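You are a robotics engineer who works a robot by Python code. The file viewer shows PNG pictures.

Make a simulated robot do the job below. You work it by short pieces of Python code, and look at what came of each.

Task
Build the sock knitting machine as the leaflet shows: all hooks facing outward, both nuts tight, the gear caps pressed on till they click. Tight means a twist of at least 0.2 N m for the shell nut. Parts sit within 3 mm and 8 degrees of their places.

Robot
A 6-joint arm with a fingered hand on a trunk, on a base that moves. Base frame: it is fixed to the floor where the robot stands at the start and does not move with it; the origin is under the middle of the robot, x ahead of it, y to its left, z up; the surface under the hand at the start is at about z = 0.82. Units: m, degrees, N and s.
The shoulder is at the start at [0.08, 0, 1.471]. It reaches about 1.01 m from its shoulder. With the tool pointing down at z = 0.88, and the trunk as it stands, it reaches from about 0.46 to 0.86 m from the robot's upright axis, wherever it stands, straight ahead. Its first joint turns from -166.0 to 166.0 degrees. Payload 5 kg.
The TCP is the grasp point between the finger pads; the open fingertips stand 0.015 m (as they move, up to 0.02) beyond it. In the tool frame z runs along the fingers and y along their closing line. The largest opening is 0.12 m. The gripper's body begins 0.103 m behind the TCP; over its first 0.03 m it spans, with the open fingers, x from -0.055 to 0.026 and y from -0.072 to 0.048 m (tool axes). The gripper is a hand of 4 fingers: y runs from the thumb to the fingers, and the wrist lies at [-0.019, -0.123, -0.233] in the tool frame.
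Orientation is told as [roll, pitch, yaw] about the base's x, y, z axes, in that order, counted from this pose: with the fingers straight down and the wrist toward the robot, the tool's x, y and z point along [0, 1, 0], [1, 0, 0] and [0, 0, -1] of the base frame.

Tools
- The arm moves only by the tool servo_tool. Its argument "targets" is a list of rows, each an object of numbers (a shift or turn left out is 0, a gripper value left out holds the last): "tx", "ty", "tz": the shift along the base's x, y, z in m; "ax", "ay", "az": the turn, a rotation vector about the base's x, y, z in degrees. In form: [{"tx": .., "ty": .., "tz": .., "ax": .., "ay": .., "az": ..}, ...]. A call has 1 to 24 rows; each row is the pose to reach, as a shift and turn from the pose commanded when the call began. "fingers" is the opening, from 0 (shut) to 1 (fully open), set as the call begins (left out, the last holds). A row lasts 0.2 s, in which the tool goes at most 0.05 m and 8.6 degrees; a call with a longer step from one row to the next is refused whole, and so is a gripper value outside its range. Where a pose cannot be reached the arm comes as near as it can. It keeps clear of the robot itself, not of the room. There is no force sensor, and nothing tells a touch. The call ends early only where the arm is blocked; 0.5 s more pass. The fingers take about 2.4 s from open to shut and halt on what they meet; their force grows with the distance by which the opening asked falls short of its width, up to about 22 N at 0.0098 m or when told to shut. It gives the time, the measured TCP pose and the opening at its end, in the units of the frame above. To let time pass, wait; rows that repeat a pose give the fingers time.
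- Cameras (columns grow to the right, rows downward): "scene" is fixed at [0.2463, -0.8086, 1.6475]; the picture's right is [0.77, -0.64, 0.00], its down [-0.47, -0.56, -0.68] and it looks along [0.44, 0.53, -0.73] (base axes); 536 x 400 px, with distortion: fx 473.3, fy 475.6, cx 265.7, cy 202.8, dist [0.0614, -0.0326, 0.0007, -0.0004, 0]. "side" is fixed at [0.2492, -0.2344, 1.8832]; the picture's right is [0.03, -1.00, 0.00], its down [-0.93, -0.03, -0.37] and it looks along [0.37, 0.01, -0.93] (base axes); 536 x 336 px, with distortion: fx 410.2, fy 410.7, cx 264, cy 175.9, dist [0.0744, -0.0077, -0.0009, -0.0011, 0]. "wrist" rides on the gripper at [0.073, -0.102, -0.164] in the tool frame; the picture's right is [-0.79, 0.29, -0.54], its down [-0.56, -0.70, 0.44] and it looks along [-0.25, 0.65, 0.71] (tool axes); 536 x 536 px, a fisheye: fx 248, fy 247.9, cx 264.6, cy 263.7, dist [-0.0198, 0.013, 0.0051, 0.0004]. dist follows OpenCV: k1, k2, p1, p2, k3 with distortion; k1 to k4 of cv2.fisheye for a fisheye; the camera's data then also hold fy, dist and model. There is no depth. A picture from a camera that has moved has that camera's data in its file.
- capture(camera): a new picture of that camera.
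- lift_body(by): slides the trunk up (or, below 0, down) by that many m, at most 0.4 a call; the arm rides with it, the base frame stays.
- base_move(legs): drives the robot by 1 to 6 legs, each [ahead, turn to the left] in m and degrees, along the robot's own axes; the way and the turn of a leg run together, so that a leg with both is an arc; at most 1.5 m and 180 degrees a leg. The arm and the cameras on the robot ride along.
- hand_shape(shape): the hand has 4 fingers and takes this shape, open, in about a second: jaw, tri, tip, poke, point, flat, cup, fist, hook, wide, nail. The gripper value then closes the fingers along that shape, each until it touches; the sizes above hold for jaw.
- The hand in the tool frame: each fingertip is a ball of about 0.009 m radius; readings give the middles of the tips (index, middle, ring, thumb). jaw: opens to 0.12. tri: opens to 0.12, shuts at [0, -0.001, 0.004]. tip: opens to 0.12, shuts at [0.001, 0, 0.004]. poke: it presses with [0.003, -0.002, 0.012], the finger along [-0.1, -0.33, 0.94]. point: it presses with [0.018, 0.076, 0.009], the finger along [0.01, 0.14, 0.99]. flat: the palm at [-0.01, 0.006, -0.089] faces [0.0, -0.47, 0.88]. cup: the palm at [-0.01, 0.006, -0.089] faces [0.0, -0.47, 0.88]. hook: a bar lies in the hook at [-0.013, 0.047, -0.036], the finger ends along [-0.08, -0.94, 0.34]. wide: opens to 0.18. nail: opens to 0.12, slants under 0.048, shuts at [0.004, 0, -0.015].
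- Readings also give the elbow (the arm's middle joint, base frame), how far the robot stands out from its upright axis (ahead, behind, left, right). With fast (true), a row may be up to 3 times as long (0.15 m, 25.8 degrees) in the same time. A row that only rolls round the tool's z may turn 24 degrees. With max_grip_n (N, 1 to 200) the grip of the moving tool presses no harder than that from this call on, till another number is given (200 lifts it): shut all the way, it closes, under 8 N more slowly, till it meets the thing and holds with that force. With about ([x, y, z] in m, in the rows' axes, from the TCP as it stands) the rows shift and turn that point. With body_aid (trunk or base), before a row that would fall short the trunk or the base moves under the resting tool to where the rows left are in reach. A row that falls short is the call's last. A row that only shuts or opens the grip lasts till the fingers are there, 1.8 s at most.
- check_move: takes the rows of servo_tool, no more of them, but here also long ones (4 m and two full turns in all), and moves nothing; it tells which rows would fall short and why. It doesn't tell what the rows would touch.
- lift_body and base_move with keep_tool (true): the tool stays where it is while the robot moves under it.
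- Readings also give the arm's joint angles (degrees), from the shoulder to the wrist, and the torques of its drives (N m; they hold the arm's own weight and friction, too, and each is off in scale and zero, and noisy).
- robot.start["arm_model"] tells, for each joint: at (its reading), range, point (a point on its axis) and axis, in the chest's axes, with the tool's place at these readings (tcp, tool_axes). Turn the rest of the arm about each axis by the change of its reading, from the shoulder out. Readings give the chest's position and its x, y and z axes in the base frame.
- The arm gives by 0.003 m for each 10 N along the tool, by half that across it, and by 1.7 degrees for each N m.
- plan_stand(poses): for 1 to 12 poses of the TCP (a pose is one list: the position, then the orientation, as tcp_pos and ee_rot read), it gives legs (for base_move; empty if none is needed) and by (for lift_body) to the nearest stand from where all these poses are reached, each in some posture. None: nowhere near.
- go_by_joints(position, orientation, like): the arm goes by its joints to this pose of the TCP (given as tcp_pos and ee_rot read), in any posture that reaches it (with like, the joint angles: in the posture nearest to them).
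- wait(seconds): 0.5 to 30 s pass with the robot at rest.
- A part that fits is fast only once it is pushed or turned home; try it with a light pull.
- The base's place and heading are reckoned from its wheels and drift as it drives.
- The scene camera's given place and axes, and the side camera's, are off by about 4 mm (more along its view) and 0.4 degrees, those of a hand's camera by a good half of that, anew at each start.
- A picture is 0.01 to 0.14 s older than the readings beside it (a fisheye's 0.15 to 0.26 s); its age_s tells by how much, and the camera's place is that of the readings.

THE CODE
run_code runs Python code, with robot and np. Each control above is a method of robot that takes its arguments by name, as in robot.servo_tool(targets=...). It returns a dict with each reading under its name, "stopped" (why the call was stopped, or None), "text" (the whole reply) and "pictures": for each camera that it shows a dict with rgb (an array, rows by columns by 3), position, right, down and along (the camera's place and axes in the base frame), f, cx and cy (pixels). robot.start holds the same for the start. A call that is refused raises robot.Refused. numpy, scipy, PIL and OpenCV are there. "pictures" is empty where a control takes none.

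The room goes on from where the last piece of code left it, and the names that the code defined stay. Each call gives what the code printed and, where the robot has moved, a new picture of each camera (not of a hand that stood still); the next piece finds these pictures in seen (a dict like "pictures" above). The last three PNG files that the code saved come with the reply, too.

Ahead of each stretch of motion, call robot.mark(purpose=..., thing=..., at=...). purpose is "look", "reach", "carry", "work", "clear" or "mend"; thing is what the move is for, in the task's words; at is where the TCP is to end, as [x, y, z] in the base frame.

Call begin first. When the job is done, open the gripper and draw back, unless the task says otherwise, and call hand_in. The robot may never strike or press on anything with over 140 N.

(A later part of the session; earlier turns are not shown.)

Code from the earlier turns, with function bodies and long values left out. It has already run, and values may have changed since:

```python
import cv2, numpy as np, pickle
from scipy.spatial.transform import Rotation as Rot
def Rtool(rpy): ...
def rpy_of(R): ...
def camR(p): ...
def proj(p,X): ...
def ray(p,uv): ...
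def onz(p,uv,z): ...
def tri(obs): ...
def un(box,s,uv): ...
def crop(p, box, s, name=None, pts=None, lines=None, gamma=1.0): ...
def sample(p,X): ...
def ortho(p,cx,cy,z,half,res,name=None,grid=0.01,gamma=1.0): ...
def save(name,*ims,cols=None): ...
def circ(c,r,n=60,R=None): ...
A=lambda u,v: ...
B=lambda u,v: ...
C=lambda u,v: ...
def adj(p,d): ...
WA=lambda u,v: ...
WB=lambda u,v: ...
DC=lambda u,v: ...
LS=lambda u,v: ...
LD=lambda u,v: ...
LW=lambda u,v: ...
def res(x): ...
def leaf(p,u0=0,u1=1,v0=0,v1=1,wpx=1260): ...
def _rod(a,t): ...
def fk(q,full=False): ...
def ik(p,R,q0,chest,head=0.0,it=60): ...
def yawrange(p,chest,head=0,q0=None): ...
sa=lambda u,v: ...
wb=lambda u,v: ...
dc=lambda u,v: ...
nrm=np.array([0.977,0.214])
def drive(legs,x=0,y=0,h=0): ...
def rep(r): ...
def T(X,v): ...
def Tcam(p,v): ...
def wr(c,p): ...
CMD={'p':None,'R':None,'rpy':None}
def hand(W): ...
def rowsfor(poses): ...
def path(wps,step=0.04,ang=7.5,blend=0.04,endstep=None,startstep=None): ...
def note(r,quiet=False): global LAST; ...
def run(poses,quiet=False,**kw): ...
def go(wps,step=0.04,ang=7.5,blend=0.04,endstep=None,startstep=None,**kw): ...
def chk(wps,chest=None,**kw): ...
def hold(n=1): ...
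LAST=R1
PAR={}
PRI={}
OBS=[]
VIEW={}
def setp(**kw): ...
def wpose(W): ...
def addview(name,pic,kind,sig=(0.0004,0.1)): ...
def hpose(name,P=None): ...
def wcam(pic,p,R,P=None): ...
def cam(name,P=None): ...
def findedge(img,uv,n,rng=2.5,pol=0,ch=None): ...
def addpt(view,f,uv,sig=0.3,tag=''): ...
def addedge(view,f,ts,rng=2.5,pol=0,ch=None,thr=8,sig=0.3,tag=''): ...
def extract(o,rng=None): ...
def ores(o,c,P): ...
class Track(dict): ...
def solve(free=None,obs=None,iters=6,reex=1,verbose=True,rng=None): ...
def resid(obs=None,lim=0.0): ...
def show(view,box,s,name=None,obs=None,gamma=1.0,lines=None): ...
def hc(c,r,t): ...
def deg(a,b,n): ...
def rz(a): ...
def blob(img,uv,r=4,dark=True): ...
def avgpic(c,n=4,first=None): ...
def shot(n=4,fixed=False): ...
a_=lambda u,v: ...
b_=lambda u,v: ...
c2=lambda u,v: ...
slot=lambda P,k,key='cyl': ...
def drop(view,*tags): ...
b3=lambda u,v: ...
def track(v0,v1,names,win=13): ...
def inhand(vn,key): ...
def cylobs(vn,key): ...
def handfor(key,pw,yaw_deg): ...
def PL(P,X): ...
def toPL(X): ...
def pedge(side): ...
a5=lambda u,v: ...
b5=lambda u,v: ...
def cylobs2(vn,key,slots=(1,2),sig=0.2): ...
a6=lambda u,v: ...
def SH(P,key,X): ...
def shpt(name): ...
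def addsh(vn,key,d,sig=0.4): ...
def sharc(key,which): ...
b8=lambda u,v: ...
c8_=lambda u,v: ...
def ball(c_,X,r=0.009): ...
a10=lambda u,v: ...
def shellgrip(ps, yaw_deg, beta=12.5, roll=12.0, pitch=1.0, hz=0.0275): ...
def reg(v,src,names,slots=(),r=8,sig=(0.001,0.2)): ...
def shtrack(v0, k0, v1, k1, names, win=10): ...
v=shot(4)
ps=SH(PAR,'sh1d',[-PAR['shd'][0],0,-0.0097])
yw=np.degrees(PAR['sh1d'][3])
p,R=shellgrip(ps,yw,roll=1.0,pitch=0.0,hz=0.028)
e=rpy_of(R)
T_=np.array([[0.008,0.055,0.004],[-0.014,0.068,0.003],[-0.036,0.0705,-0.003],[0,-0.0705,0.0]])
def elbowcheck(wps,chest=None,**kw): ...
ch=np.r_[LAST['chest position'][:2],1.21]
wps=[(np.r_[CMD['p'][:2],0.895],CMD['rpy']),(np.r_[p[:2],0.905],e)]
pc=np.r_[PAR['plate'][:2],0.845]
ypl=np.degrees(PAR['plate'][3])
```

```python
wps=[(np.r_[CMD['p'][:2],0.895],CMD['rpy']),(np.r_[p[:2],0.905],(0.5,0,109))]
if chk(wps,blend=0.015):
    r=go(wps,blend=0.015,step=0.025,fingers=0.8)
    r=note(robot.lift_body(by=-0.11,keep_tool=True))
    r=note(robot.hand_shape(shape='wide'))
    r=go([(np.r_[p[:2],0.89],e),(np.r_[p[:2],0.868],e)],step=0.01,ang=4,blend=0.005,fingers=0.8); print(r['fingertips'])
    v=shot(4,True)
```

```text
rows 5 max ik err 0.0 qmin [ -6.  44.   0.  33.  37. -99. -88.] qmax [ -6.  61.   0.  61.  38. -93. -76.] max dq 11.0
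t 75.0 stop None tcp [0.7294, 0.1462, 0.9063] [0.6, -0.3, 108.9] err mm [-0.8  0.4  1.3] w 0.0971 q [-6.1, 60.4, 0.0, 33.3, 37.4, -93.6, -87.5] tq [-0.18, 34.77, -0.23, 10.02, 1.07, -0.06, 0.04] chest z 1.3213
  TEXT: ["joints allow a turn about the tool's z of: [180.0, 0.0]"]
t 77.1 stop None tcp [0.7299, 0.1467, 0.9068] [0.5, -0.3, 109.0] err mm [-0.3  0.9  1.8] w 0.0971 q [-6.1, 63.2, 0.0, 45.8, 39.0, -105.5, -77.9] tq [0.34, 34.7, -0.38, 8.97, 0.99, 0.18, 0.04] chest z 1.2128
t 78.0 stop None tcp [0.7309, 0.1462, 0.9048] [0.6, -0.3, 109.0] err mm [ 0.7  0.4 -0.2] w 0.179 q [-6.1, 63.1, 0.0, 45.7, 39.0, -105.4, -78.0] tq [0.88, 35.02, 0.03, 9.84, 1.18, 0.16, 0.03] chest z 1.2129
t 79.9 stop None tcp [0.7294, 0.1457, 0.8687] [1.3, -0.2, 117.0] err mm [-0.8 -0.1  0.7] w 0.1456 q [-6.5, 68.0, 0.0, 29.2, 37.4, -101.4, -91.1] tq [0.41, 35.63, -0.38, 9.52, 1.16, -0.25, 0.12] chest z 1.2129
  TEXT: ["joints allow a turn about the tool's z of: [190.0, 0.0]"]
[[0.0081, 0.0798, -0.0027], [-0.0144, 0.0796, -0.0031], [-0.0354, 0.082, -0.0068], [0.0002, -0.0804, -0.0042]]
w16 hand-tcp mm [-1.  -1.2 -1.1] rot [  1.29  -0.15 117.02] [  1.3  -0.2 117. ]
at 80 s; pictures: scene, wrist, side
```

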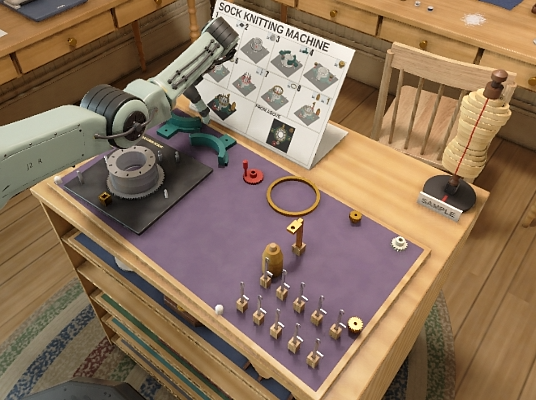

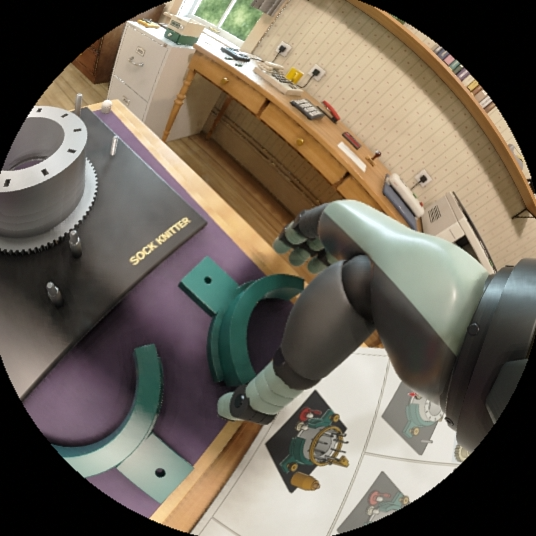

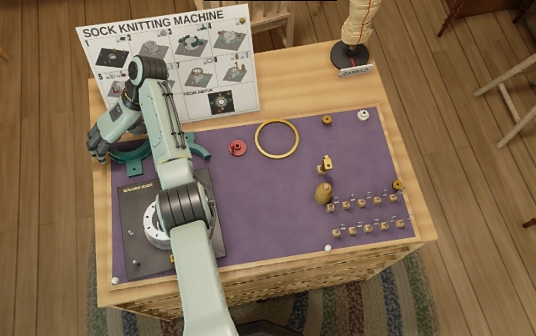

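```python
v='w16'; reg(v,'w15',['sh2hole','studL','pin1','pin2'])
shtrack('w15','sh1d',v,'sh1d',['hole','tR','tL']); 
addedge(v,sharc('sh1d',1),deg(-55,35,25),rng=2,thr=3,tag='sh1arc1'); addedge(v,sharc('sh1d',2),deg(-55,35,25),rng=2,thr=3,tag='sh1arc2')
solve(['sh1d','v_w16','v_w15']); resid([o for o in OBS if o['view']==v],0.3)
ph,Rh=hpose(v); c_=cam(v); ps=SH(PAR,'sh1d',[-PAR['shd'][0],0,-0.0097]); yw=np.degrees(PAR['sh1d'][3])
print(((ph+T_@Rh.T-ps)@rz(np.radians(yw))*1e3).round(1))
tips=np.array(LAST['fingertips'])
show(v,(170,220,350,430),5,'a.png',gamma=.7,lines=[ball(c_,ph+Rh@t) for t in tips])
c_=cam('s16'); crop(c_,(145,75,235,155),11,'b.png',lines=[ball(c_,ph+Rh@t) for t in tips],pts=[proj(c_,SH(PAR,'sh1d',shpt(n)(PAR))) for n in ('hole','oL','oR','iL','iR')],gamma=.7)
```

```text
lost pin1 0.40743315
lost pin2 0.50091416
v_w16 [-0.3 -0.6 -1.1  0.8 -2.2  2.4] +- [0.4 0.2 0.6 3.4 3.  1.3]
fit-cmd [-1.2 -0.9 -0.6] [ 0.16 -0.16 -0.02]
lost tmp 0.72048986
sh1d [ 675.2  135.6  844.4 3401.5    0.7   -0.2] +- [0.2 0.2 0.3 3.  2.6 2.8]
v_w16 [-0.2 -0.6 -1.1  2.4 -1.5  2.2] +- [0.2 0.2 0.4 2.9 2.2 1.2]
v_w15 [ 0.3 -0.3  0.7  2.1 -2.8 -0.9] +- [0.1 0.1 0.2 2.1 1.3 0.9]
  w16 sh1dhole 2 rms 0.50 med 0.37 [0.7 0. ]
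  w16 sh1dtL 2 rms 1.83 med -1.83 [-1.9 -1.7]
  w16 sh1arc1 25 rms 0.47 med 0.08 
  w16 sh1arc2 25 rms 0.57 med -0.12 
[[ 63.8 -47.2  29.1]
 [ 45.  -64.6  29.7]
 [ 23.9 -71.7  35.3]
 [ 29.2  73.8  32.4]]
at 80 s; pictures: a.png, b.png
```

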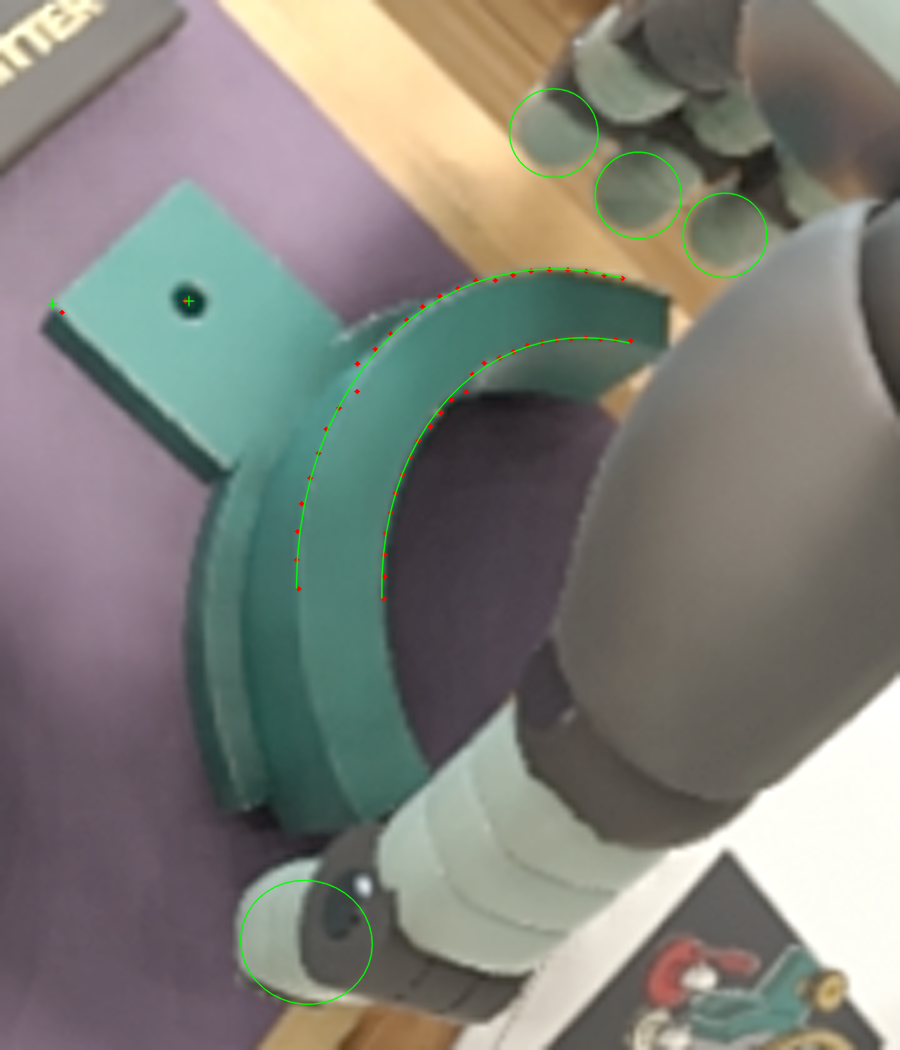

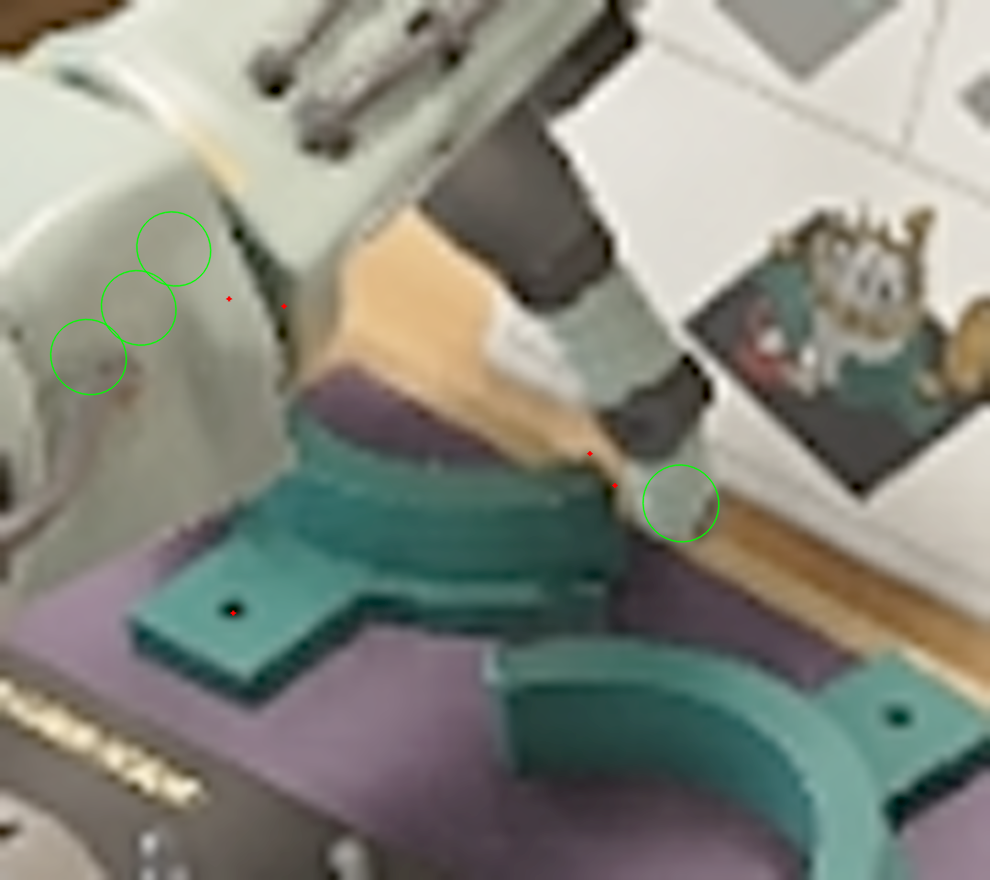

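```python
drop('w16','sh1dtL')
r=go([(CMD['p']+[0,0,-0.005],CMD['rpy']+[0,0,-0.7])],step=0.004)
r=run(hold(8),fingers=0.0,max_grip_n=200); print(r['fingertips'])
robot.mark(purpose='carry',thing='left shell',at=[0.508,0.06,0.873])
r=go([(CMD['p']+[0,0,0.015],CMD['rpy'])],step=0.006); print(r['fingertips'])
v=shot(4,True); c_=cam(v); ph,Rh=hpose(v)
crop(c_,(170,220,350,430),5,'a.png',gamma=.7,lines=[ball(c_,ph+Rh@t) for t in np.array(r['fingertips'])]); crop(cam('s'+v[1:]),(145,75,235,155),11,'b.png',gamma=.7)
```

```text
t 80.9 stop None tcp [0.7293, 0.146, 0.8628] [1.3, -0.1, 116.3] err mm [-0.9  0.2 -0.2] w 0.1431 q [-6.4, 67.5, 0.0, 29.2, 37.4, -100.7, -91.0] tq [0.27, 35.88, -0.36, 9.07, 1.11, -0.13, 0.03] chest z 1.2129
  TEXT: ["joints allow a turn about the tool's z of: [190.0, 0.0]"]
t 84.1 stop None tcp [0.7295, 0.1459, 0.863] [1.3, -0.2, 116.4] err mm [-0.7  0.1  0. ] w 0.0391 q [-6.4, 67.7, 0.0, 28.9, 37.4, -100.6, -91.1] tq [0.73, 36.89, -0.32, 9.12, 0.97, -0.02, 0.02] chest z 1.2129
  TEXT: ["joints allow a turn about the tool's z of: [190.0, 0.0]"]
[[0.0062, 0.0109, 0.0013], [-0.0133, 0.0331, 0.0033], [-0.0346, 0.0634, 0.0009], [0.0028, -0.0113, -0.0009]]
t 85.6 stop None tcp [0.7301, 0.1454, 0.8784] [1.3, -0.1, 116.4] err mm [-0.1 -0.4  0.4] w 0.0153 q [-6.4, 68.0, 0.0, 30.8, 37.7, -102.4, -89.7] tq [0.65, 35.99, -0.15, 9.43, 1.04, 0.02, 0.01] chest z 1.2129
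  TEXT: ["joints allow a turn about the tool's z of: [190.0, 0.0]"]
[[0.0082, 0.005, 0.0045], [-0.0139, 0.0157, 0.0017], [-0.0352, 0.0579, 0.0013], [0.0012, -0.0072, 0.0002]]
w17 hand-tcp mm [-1.7 -1.5  0.1] rot [  1.24  -0.02 116.53] [  1.3  -0.1 116.4]
at 87 s; pictures: scene, wrist, side, a.png, b.png
```

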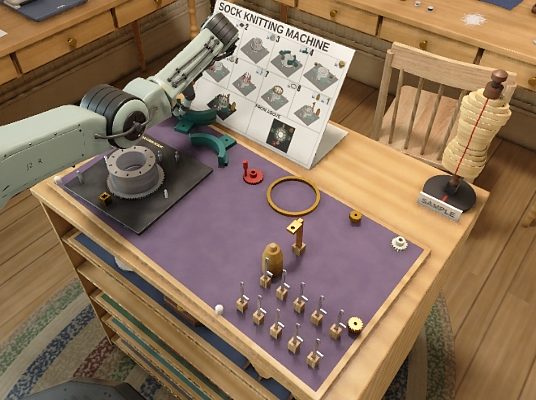

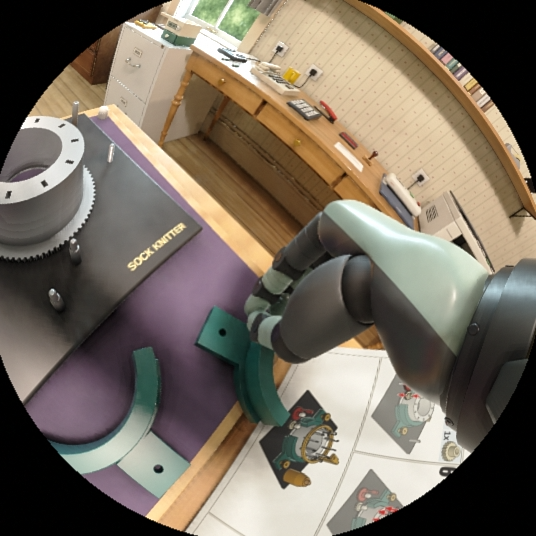

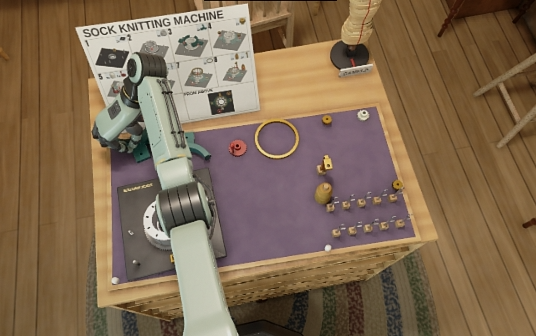

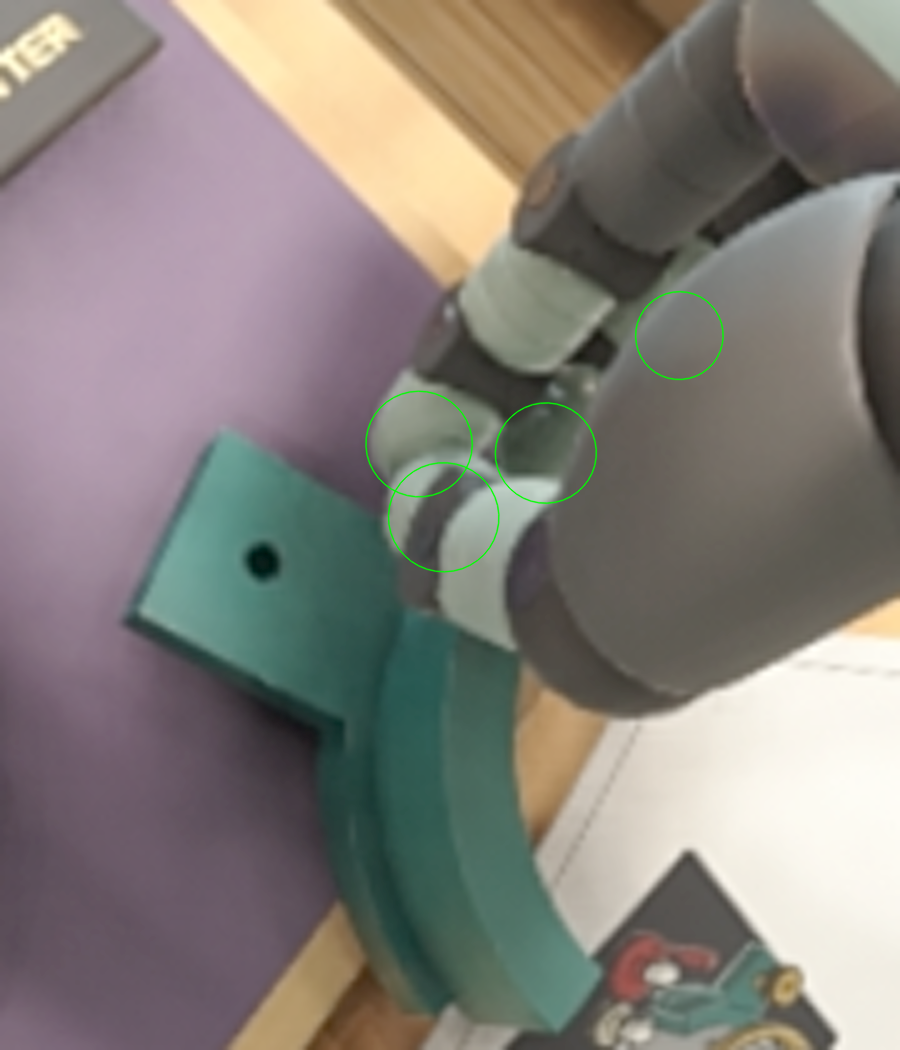

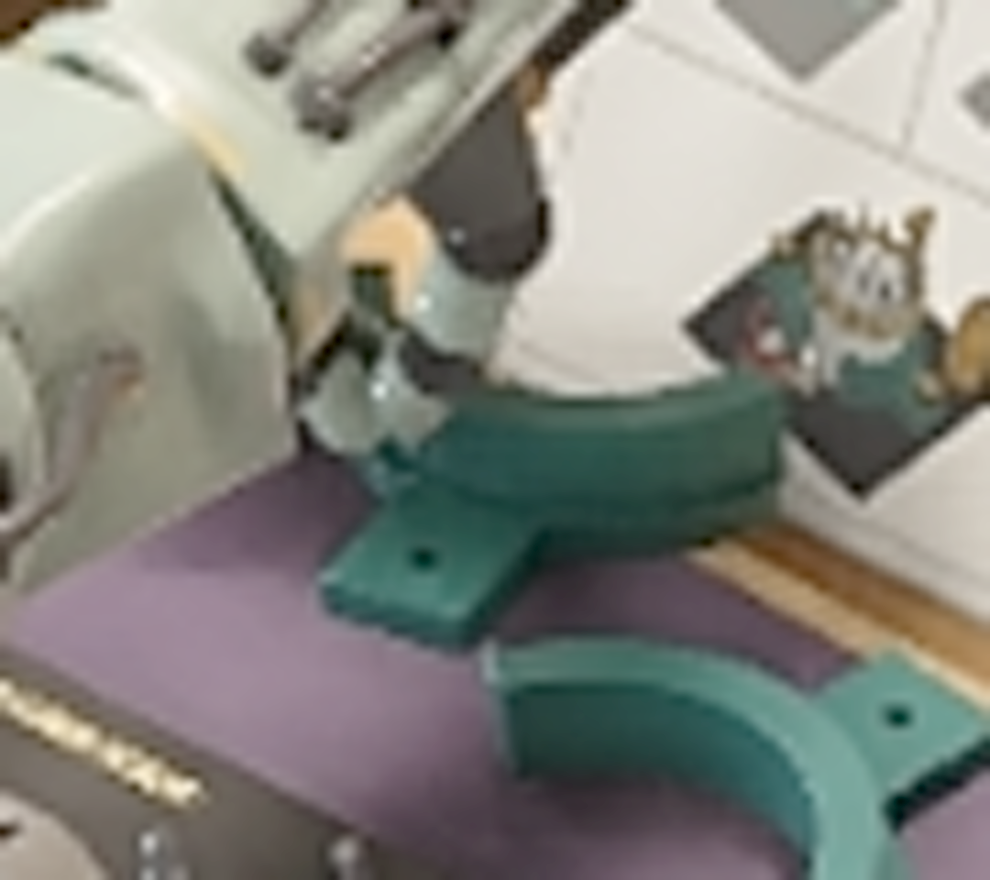

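```python
v='w17'; reg(v,'w16',['sh2hole','studL'],[2,3,4],r=6)
a17=lambda u,v:un((170,220),5,(u,v)); c_=cam(v)
setp(sh1e=PAR['sh1d']+[0.04,-0.02,0,0.3,0,0])
addsh(v,'sh1e',dict(hole=blob(c_['rgb'],a17(262,562),6),tR=a17(224,428),tL=a17(135,606),bL=a17(124,621),oL=a17(556,1031),iL=a17(603,972)))
s17=lambda u,v:un((145,75),11,(u,v))
addsh('s17','sh1e',dict(hole=s17(422,557),tR=s17(320,575),tL=s17(463,612),oL=s17(783,397)),0.5)
solve(['sh1e']); resid([o for o in OBS if o['view'] in(v,'s17')],0.3)
ph,Rh=hpose(v); v_=PAR['sh1e']; Rs=rz(v_[3])@Rot.from_rotvec([v_[4],v_[5],0]).as_matrix()
tips=np.array(VIEW[v]['pic']['tips']); Q=(ph+tips@Rh.T-v_[:3])@Rs+[0.0986,0,0.0097]; print(Q*1e3,np.hypot(Q[:,0],Q[:,1])*1e3,np.degrees(np.arctan2(Q[:,1],Q[:,0])))
for n in ('oL','iL','oR','iR'): print(n,SH(PAR,'sh1e',shpt(n)(PAR)))
print(PAR['LBL'],PAR['LBR'])
save('a.png',crop(cam('d17'),(70,60,260,200),5),crop(cam('d2'),(70,60,260,200),5),cols=1)
d=np.abs(cam('s17')['rgb'].astype(int)-cam('s8')['rgb'])[0:180,230:370].mean(2); print('leaflet diff',d.mean(),np.percentile(d,99))
```

```text
v_w17 [ 0.2  0.2 -0.8 -1.2 -2.   1.5] +- [0.3 0.2 0.5 2.9 2.6 1.2]
  w17 studL 2 rms 0.51 med -0.26 [-0.7  0.2]
fit-cmd [-0.2 -0.5 -0.4] [0.2  0.05 0.09]
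sh1e [ 721.7  123.3  844.7 3614.8    5.8  -19.3] +- [ 0.2  0.4  0.8  9.8 23.9 27.1]
  w17 studL 2 rms 0.51 med -0.26 [-0.7  0.2]
  w17 sh1etR 2 rms 0.34 med -0.01 [ 0.3 -0.4]
  w17 sh1etL 2 rms 0.77 med 0.77 [0.7 0.9]
  w17 sh1ebL 2 rms 0.41 med -0.36 [-0.6 -0.2]
  s17 sh1etL 2 rms 0.56 med 0.24 [-0.3  0.7]
  s17 sh1eoL 2 rms 0.50 med -0.42 [-0.1 -0.7]
[[ 90.0249 -20.6937  38.5622]
 [ 67.8169 -31.1629  41.38  ]
 [ 46.1049 -73.1503  41.9596]
 [ 83.1375  -8.4041  42.7884]] [92.3726 74.6342 86.4675 83.5612] [-12.9455 -24.6795 -57.7778  -5.7722]
oL [0.8133 0.0991 0.8675]
iL [0.8125 0.1134 0.8673]
oR [0.7554 0.212  0.8668]
iR [0.7666 0.2031 0.8668]
[0.7921 0.207  0.8239] [ 0.8872 -0.1999  0.823 ]
leaflet diff 3.266785714285714 21.333333333333332
at 87 s; pictures: a.png
```

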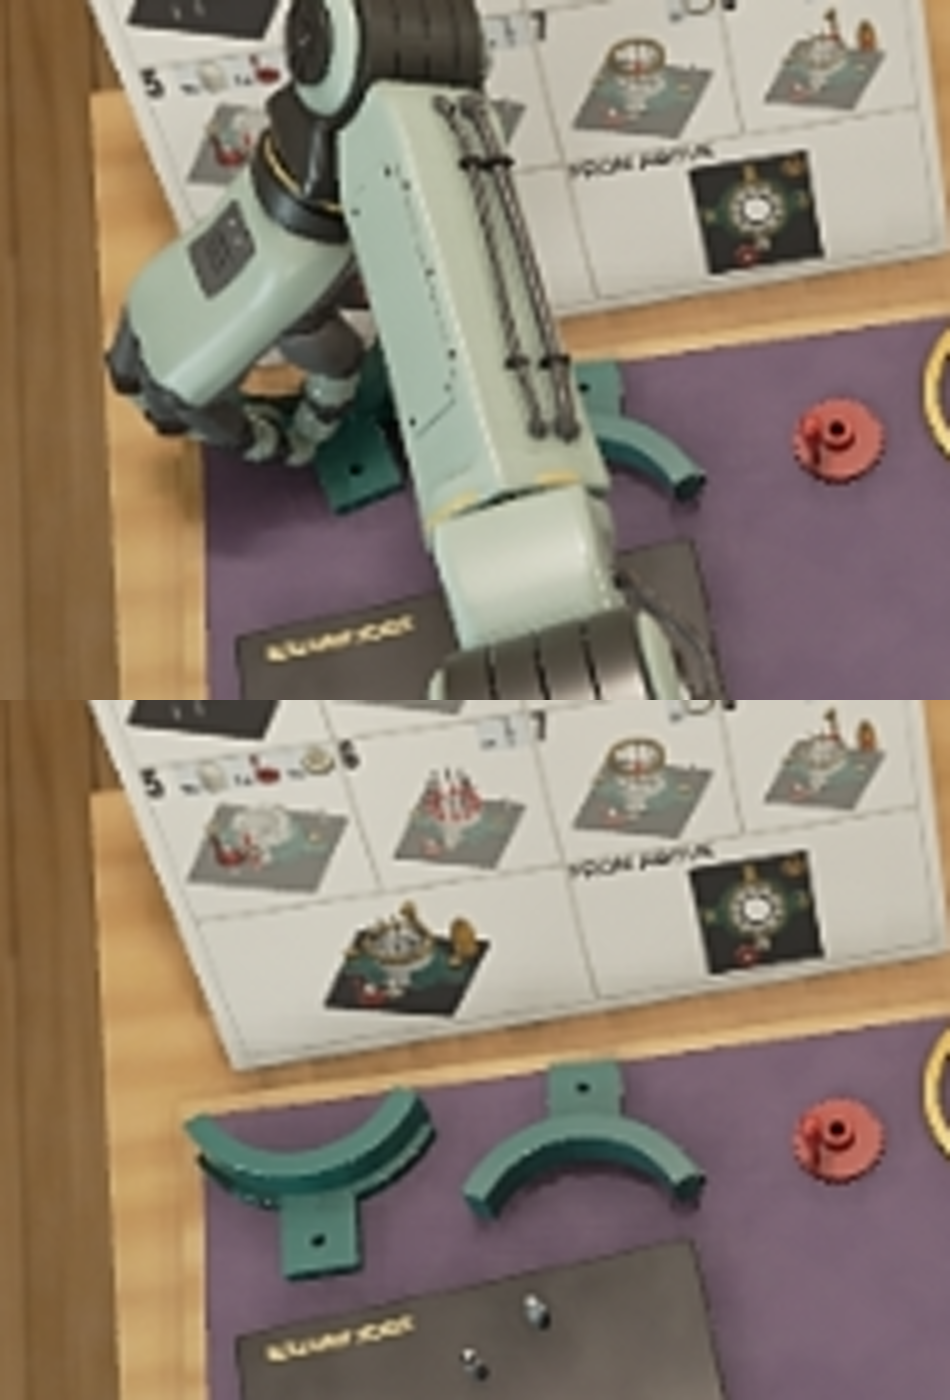

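```python
ypl=np.degrees(PAR['plate'][3]); zp=0.845
def onplate(u,v,z): X=PL(PAR,[u,v,0]); X[2]=z; return X
wall1=SH(PAR,'sh1e',[-0.0986+0.0622,0,0]); y1=np.degrees(PAR['sh1e'][3])-180; wall2=SH(PAR,'sh2',[-0.0986+0.0622,0,0]); y2=np.degrees(PAR['sh2'][3])
print(wall1,y1,wall2,y2)
c0=np.array(LAST['chest position'])
w_=[(np.r_[CMD['p'][:2],0.905],CMD['rpy']),(np.r_[wall1[:2],0.91],(0,0,65))]
chk(w_); elbowcheck(w_)
for h in (1.44,1.47,1.5):
    ch=np.r_[c0[:2],h]; print(h)
    sv=dict(CMD); CMD['p']=np.r_[wall1[:2],0.91]; CMD['rpy']=np.array([0,0,65.]); 
    base=[(np.r_[wall1[:2],0.864],(0,0,y1)),(np.r_[wall1[:2],0.90],(0,0,y1))]
    chk(base+[(onplate(0.078,0.112,0.90),(0,0,ypl-90)),(onplate(0.078,0.112,0.874),(0,0,ypl-90)),(onplate(0.078,0.112,0.915),(0,0,ypl-90))],chest=ch)
    chk(base+[(onplate(0.078,-0.112,0.92),(0,0,ypl+90)),(onplate(0.078,-0.112,0.874),(0,0,ypl+90))],chest=ch)
    base=[(np.r_[wall2[:2],0.864],(0,0,y2)),(np.r_[wall2[:2],0.90],(0,0,y2))]
    chk(base+[(onplate(0.078,-0.112,0.915),(0,0,ypl-90)),(onplate(0.078,-0.112,0.874),(0,0,ypl-90))],chest=ch)
    chk(base+[(onplate(0.078,0.112,0.915),(0,0,ypl+90)),(onplate(0.078,0.112,0.874),(0,0,ypl+90))],chest=ch)
    CMD.update(sv)
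```

```text
[0.7541 0.1399 0.844 ] 27.11534787539938 [ 0.7416 -0.0004  0.8439] 7.102000877612021
rows 10 max ik err 0.0 qmin [  -7.   51.    0.   34.   26. -105.  -88.] qmax [ -5.  68.   0.  74.  39. -96. -36.] max dq 7.1
elbow closest [ 0.4339 -0.0809  0.9844] beyond edge 0.051
1.44
rows 22 max ik err 0.0129 qmin [ -36.   27.    0.   53.  -38. -115.  -46.] qmax [ -7.  41.   0.  75.  26. -57. 115.] max dq 10.3
rows 19 max ik err 0.0 qmin [ -13.   27.    0.   53.    1. -109.  -96.] qmax [ 11.  41.   0.  79.  38. -57.  -2.] max dq 10.5
rows 22 max ik err 0.0 qmin [ -15.   19.    0.   54.  -39. -110.  -47.] qmax [ -5.  40.   0.  90.  26. -63.  92.] max dq 8.3
rows 24 max ik err 0.0 qmin [-12.  20.   0.  54.  -6. -96. -77.] qmax [ -4.  40.   0.  88.  37. -63.  10.] max dq 8.1
1.47
rows 22 max ik err 0.0 qmin [ -36.   27.    0.   46.  -37. -113.  -49.] qmax [ -7.  41.   0.  71.  27. -51. 118.] max dq 10.9
rows 19 max ik err 0.0 qmin [ -13.   26.    0.   46.    1. -105.  -99.] qmax [ 11.  41.   0.  74.  38. -51.  -2.] max dq 11.1
rows 22 max ik err 0.0 qmin [ -15.   18.    0.   48.  -38. -107.  -49.] qmax [ -5.  41.   0.  86.  27. -58.  95.] max dq 8.7
rows 24 max ik err 0.0 qmin [-12.  19.   0.  48.  -7. -92. -80.] qmax [ -4.  41.   0.  84.  36. -58.  11.] max dq 8.6
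1.5
rows 22 max ik err 0.0 qmin [ -36.   27.    0.   38.  -37. -109.  -53.] qmax [ -7.  43.   0.  66.  29. -45. 121.] max dq 11.7
rows 19 max ik err 0.0 qmin [ -13.   26.    0.   38.    1. -101. -103.] qmax [ 11.  43.   0.  70.  37. -45.  -2.] max dq 12.2
rows 22 max ik err 0.0 qmin [ -15.   18.    0.   40.  -38. -103.  -53.] qmax [ -5.  42.   0.  81.  29. -53.  98.] max dq 9.1
rows 24 max ik err 0.0 qmin [-12.  19.   0.  40.  -7. -88. -83.] qmax [ -4.  42.   0.  80.  37. -53.  12.] max dq 9.2
at 87 s; pictures: none, as the robot has not moved
```

```python
robot.mark(purpose='mend',thing='left shell',at=[wall1[0],wall1[1],0.863])
r=go([(np.r_[CMD['p'][:2],0.908],CMD['rpy']),(np.r_[wall1[:2],0.91],(0,0,62))],blend=0.015,step=0.03,fingers=0.35)
r=note(robot.lift_body(by=0.277,keep_tool=True))
r=note(robot.hand_shape(shape='tri'))
r=go([(np.r_[wall1[:2],0.895],(0,0,y1)),(np.r_[wall1[:2],0.863],(0,0,y1))],step=0.012,ang=5,blend=0.008,fingers=0.3); print(r['fingertips'])
v=shot(4,True); c_=cam(v); ph,Rh=hpose(v)
crop(c_,(170,220,350,430),5,'a.png',gamma=.7,lines=[ball(c_,ph+Rh@t) for t in np.array(r['fingertips'])]+[proj(c_,sharc('sh1e',k)(PAR,deg(-65,65,30))) for k in (1,2)])
```

```text
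t 89.8 stop None tcp [0.7542, 0.1397, 0.9097] [0.0, -0.2, 61.6] err mm [ 0.1 -0.2 -0.3] w 0.0611 q [-7.3, 49.7, 0.0, 75.3, 23.7, -95.0, -33.2] tq [-0.2, 32.3, -0.31, 9.92, 0.67, 1.04, 0.04] chest z 1.2129
  TEXT: ["joints allow a turn about the tool's z of: [140.0, -50.0]"]
t 94.4 stop None tcp [0.754, 0.1407, 0.9089] [0.0, -0.2, 61.7] err mm [-0.1  0.8 -1.1] w 0.0611 q [-7.2, 42.0, 0.0, 43.0, 28.0, -58.8, -50.9] tq [0.42, 30.56, -0.12, 10.62, 0.77, 0.6, 0.09] chest z 1.487
t 95.3 stop None tcp [0.7541, 0.1407, 0.9093] [0.0, -0.2, 61.6] err mm [ 0.   0.8 -0.7] w 0.1181 q [-7.2, 41.9, 0.0, 43.1, 28.0, -58.9, -50.9] tq [0.34, 30.7, -0.41, 10.35, 0.85, 0.73, 0.03] chest z 1.4869
t 98.2 stop None tcp [0.7552, 0.1406, 0.8638] [0.2, 0.0, 27.0] err mm [1.1 0.7 0.8] w 0.0351 q [-13.2, 35.2, 0.0, 47.5, 1.1, -45.8, -1.5] tq [0.33, 28.23, -0.11, 11.24, 0.17, 1.08, 0.05] chest z 1.4869
  TEXT: ["joints allow a turn about the tool's z of: [50.0, -30.0]"]
[[0.0114, 0.027, 0.0057], [-0.0107, 0.027, 0.005], [-0.0328, -0.0084, -0.0649], [-0.0002, -0.0295, 0.004]]
w18 hand-tcp mm [-1.3 -1.2  0.7] rot [ 0.1   0.07 26.96] [ 0.2  0.  27. ]
at 98 s; pictures: scene, wrist, side, a.png
```

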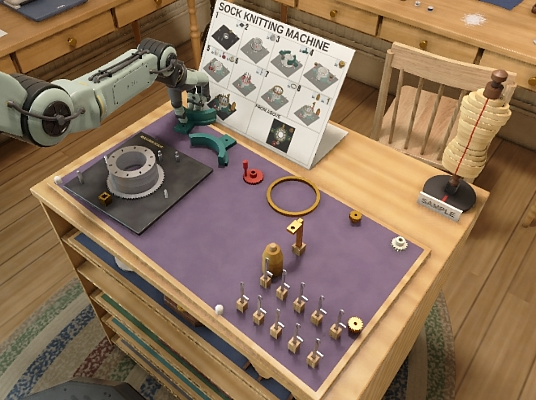

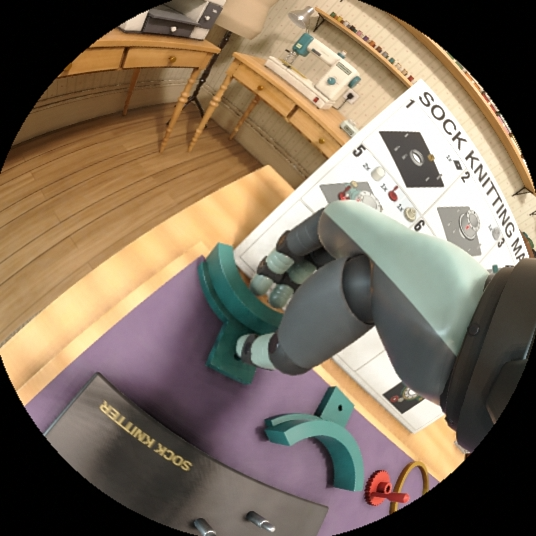

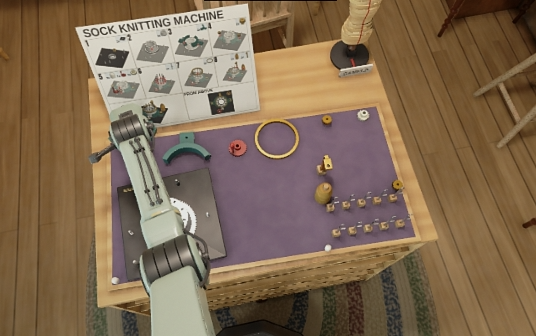

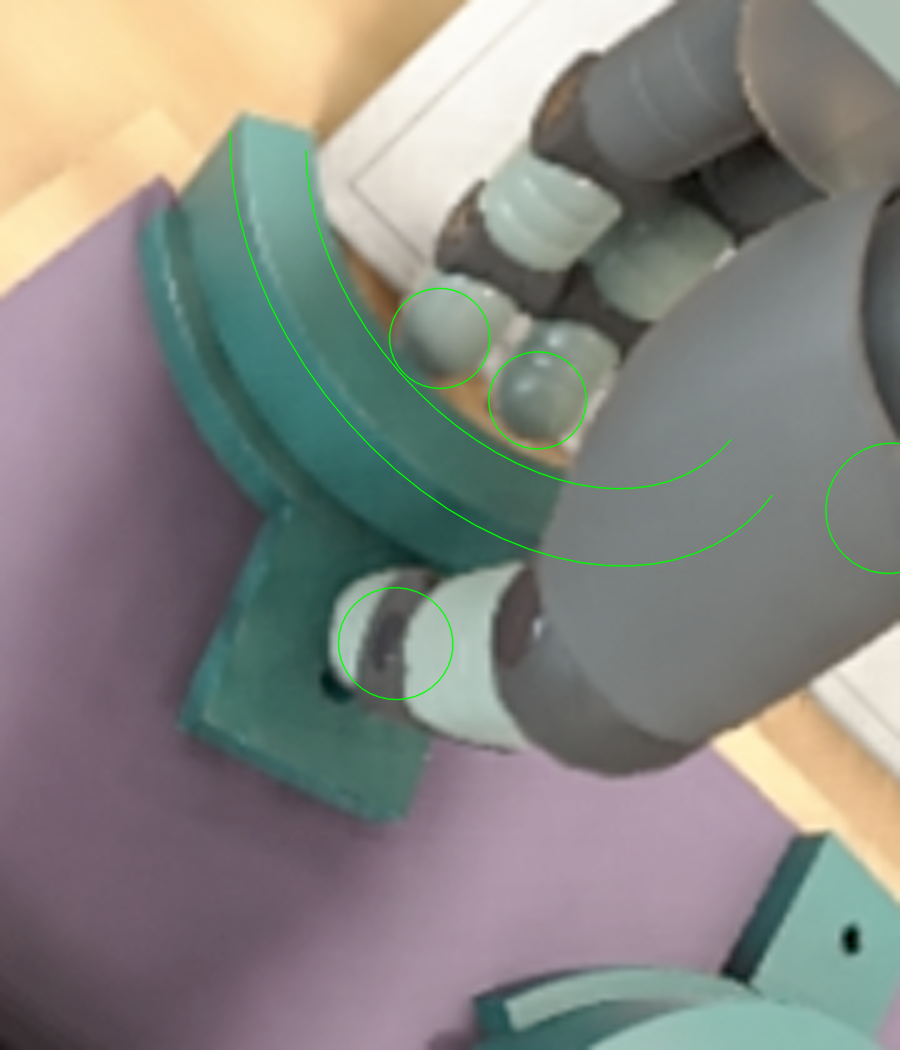

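```python
r=run(hold(4),fingers=0.0); print(r['fingertips'])
robot.mark(purpose='carry',thing='left shell',at=list(onplate(0.078,0.112,0.874)))
r=go([(CMD['p']+[-0.003,-0.002,0.035],CMD['rpy'])],step=0.012); print(r['fingertips'])
v=shot(4,True); c_=cam(v); ph,Rh=hpose(v)
crop(c_,(170,220,350,430),5,'a.png',gamma=.7)
```

```text
t 101.0 stop None tcp [0.7535, 0.14, 0.8628] [0.2, 0.0, 26.9] err mm [-0.6  0.1 -0.2] w 0.0101 q [-13.1, 35.3, 0.0, 47.5, 1.1, -45.7, -1.6] tq [1.15, 30.69, -0.25, 11.22, 0.19, 1.42, 0.01] chest z 1.4869
  TEXT: ["joints allow a turn about the tool's z of: [50.0, -30.0]"]
[[0.0115, 0.0152, 0.0046], [-0.0116, 0.0152, 0.0052], [-0.033, -0.0057, -0.0772], [-0.0001, -0.0142, 0.0029]]
t 102.2 stop None tcp [0.7523, 0.1399, 0.899] [0.2, -0.1, 27.0] err mm [1.2 2.  1. ] w 0.009 q [-13.1, 33.4, 0.0, 56.9, 1.0, -53.2, -1.4] tq [0.52, 30.74, -0.29, 12.0, 0.26, 1.36, 0.06] chest z 1.4869
  TEXT: ["joints allow a turn about the tool's z of: [60.0, -40.0]"]
[[0.0112, 0.0146, 0.0047], [-0.0109, 0.0138, 0.0042], [-0.033, -0.0057, -0.0772], [0.0007, -0.013, 0.0035]]
w19 hand-tcp mm [ 0.  -1.2  0.5] rot [ 0.1  -0.02 26.96] [ 0.2 -0.1 27. ]
at 102 s; pictures: scene, wrist, side, a.png
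```

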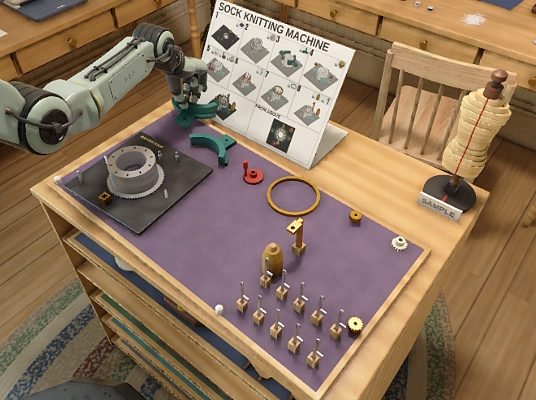

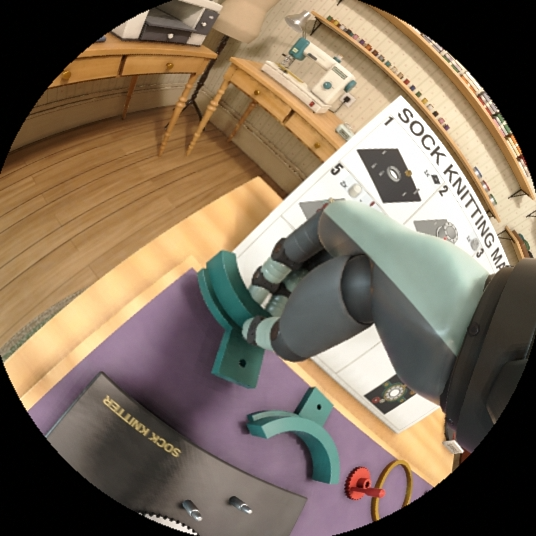

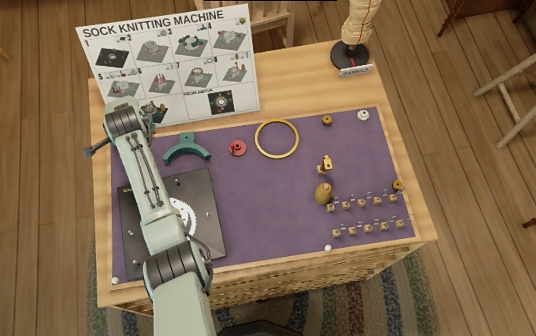

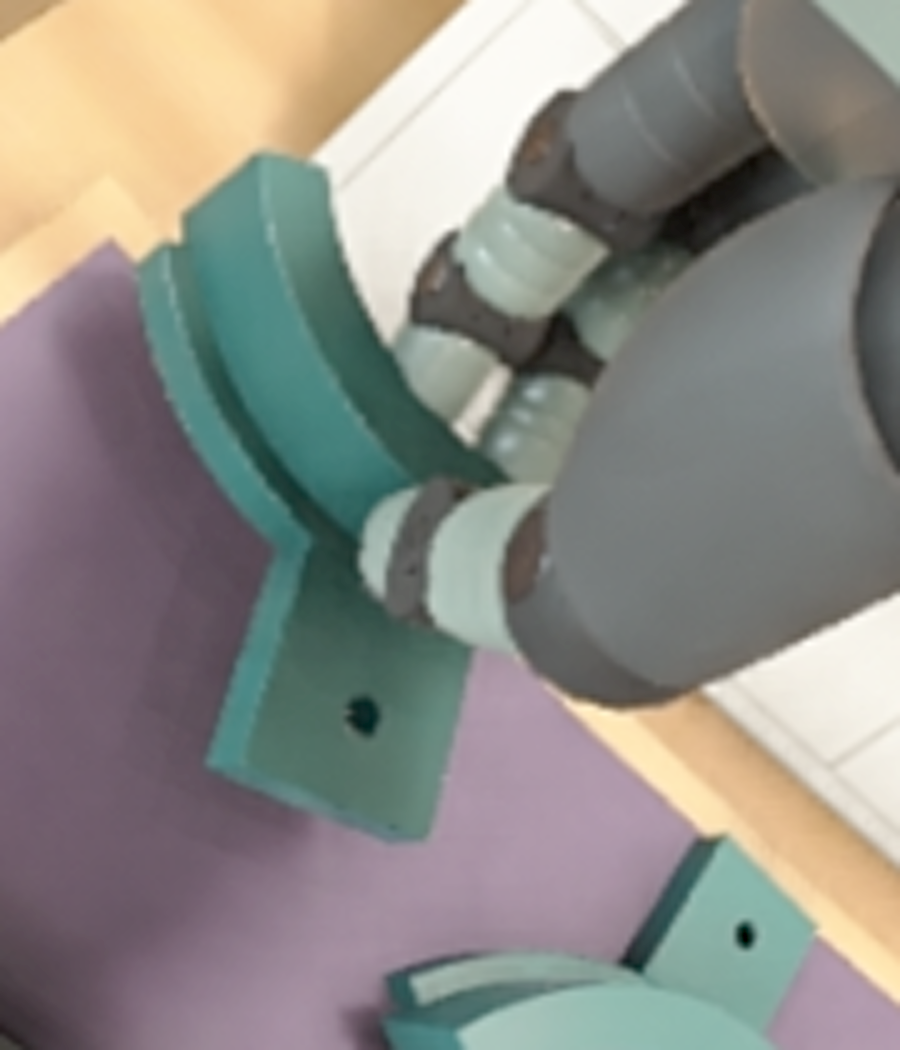

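```python
def tohand(vn,pw,Rw):
    p,R=hpose(vn); return np.r_[R.T@(pw-p),Rot.from_matrix(R.T@Rw@np.diag([1,-1,-1.])).as_rotvec()]
def partpose(vn,key):
    F=inhand(vn,key); Q=F(PAR,np.vstack([np.zeros(3),np.eye(3)])); Rw=(Q[1:]-Q[0]).T; return Q[0],Rw
def showpose(vn,key):
    p,R=partpose(vn,key); print(key,'world',p,'yaw %.2f'%np.degrees(np.arctan2(R[1,0],R[0,0])),'up',R[:,2].round(4)); return p,R
def addshH(vn,key,d,sig=0.4):
    F=inhand(vn,key)
    for nm,uv in d.items(): addpt(vn,(lambda g:lambda P:F(P,g(P)))(shpt(nm)),uv,sig,key+nm)
def addarcH(vn,key,wh,a,b,**kw):
    F=inhand(vn,key); return addedge(vn,lambda P,t:F(P,hc([-P['shd'][0],0,P['shd'][3]],P['shd'][wh],t)),deg(a,b,20),tag=key+'arc%d'%wh,**{**dict(rng=2,thr=3),**kw})
def obsof(key): return [o for o in OBS if key in o.get('dep',())]
v='w19'; reg(v,'w17',['sh2hole']); c_=cam(v)
setp(shH1=tohand('w18',PAR['sh1e'][:3],rz(PAR['sh1e'][3])))
addshH(v,'shH1',dict(hole=blob(c_['rgb'],a17(363,716),6),tR=a17(238,767),bR=a17(206,766),tL=a17(427,840),oR=a17(265,150),iR=a17(326,167)))
solve(['shH1'],verbose=False); addarcH(v,'shH1',1,-60,-15); addarcH(v,'shH1',2,-60,-15); solve(['shH1']); resid(obsof('shH1'),0.3); showpose(v,'shH1')
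def handfor2(key,local,pw,yaw_deg):
    v_=PAR[key]; Rl=Rot.from_rotvec(v_[3:]).as_matrix()@np.diag([1,-1,-1.]); R=rz(np.radians(yaw_deg))@Rl.T
    return np.asarray(pw)-R@(v_[:3]+Rl@local), rpy_of(R)
p,e=handfor2('shH1',np.array([-0.0986,0,-0.0097]),onplate(0.078,0.050,0.845),ypl+90); print(p,e)
wps=[(np.r_[0.70,0.15,0.91],(0,0,10)),(p+[0,0,0.035],e),(p+[0,0,0.012],e)]
chk(wps,blend=[0.04,0.012])
show(v,(170,220,350,430),4,'a.png',gamma=.7)
```

```text
v_w19 [-1.6 -0.9 -0.5  0.2  1.2 -2.9] +- [0.7 0.7 0.8 3.2 3.4 3.2]
fit-cmd [-0.4  0.9  0.6] [ 0.19 -0.   -0.3 ]
shH1 [   -6.8   -36.8    22.7   -58.7   216.2 -1645.3] +- [ 0.3  0.3  0.6 12.4 11.6  8.6]
  w19 shH1hole 2 rms 0.61 med -0.34 [-0.8  0.2]
  w19 shH1tR 2 rms 1.03 med -0.21 [ 0.8 -1.2]
  w19 shH1bR 2 rms 0.37 med 0.27 [0.5 0. ]
  w19 shH1tL 2 rms 0.33 med 0.03 [-0.3  0.4]
  w19 shH1oR 2 rms 0.93 med -0.88 [-1.2 -0.6]
  w19 shH1iR 2 rms 0.34 med 0.24 [0.  0.5]
  w19 shH1arc2 20 rms 0.64 med 0.06 
shH1 world [0.7208 0.1162 0.8759] yaw -148.09 up [ 0.1712 -0.1052  0.9796]
[0.576  0.1515 0.8797] [ -9.7151  -6.0483 -78.9238]
rows 17 max ik err 0.0201 qmin [ -35.   26.    0.   14.  -41. -105.    4.] qmax [-14.  55.   0.  71.  -2. -55. 125.] max dq 15.4
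at 102 s; pictures: a.png
```

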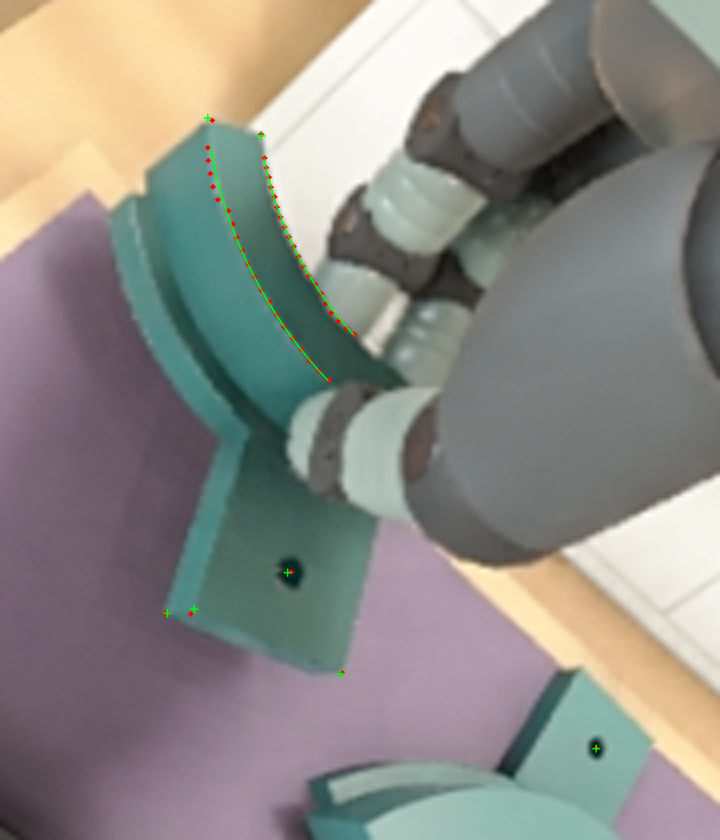

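```python
def shwire(F):
    rh,ri,ro,h,a=PAR['shd']; hw,le,th=PAR['tab']; t=np.linspace(-a,a,30); L=[]
    top=np.vstack([hc([-rh,0,h],ri,t),hc([-rh,0,h],ro,t[::-1]),hc([-rh,0,h],ri,t[:1])]); L.append(top)
    L.append(np.array([[-0.023,hw,0],[le,hw,0],[le,-hw,0],[-0.023,-hw,0]])); L.append(np.array([[-0.023,hw,-th],[le,hw,-th],[le,-hw,-th],[-0.023,-hw,-th]]))
    L.append(circ([0,0,0],0.0034,20))
    return [F(PAR,l) for l in L]
F=inhand('w19','shH1'); c_=cam('s19')
save('a.png',crop(c_,(160,80,230,140),9,gamma=.7),crop(c_,(160,80,230,140),9,gamma=.7,lines=[proj(c_,l) for l in shwire(F)]))
c_=cam('w19'); save('b.png',crop(c_,(190,240,290,400),6,gamma=.7,lines=[proj(c_,l) for l in shwire(F)]),crop(cam('w18'),(190,240,290,400),6,gamma=.7))
```

```text
at 102 s; pictures: a.png, b.png
```

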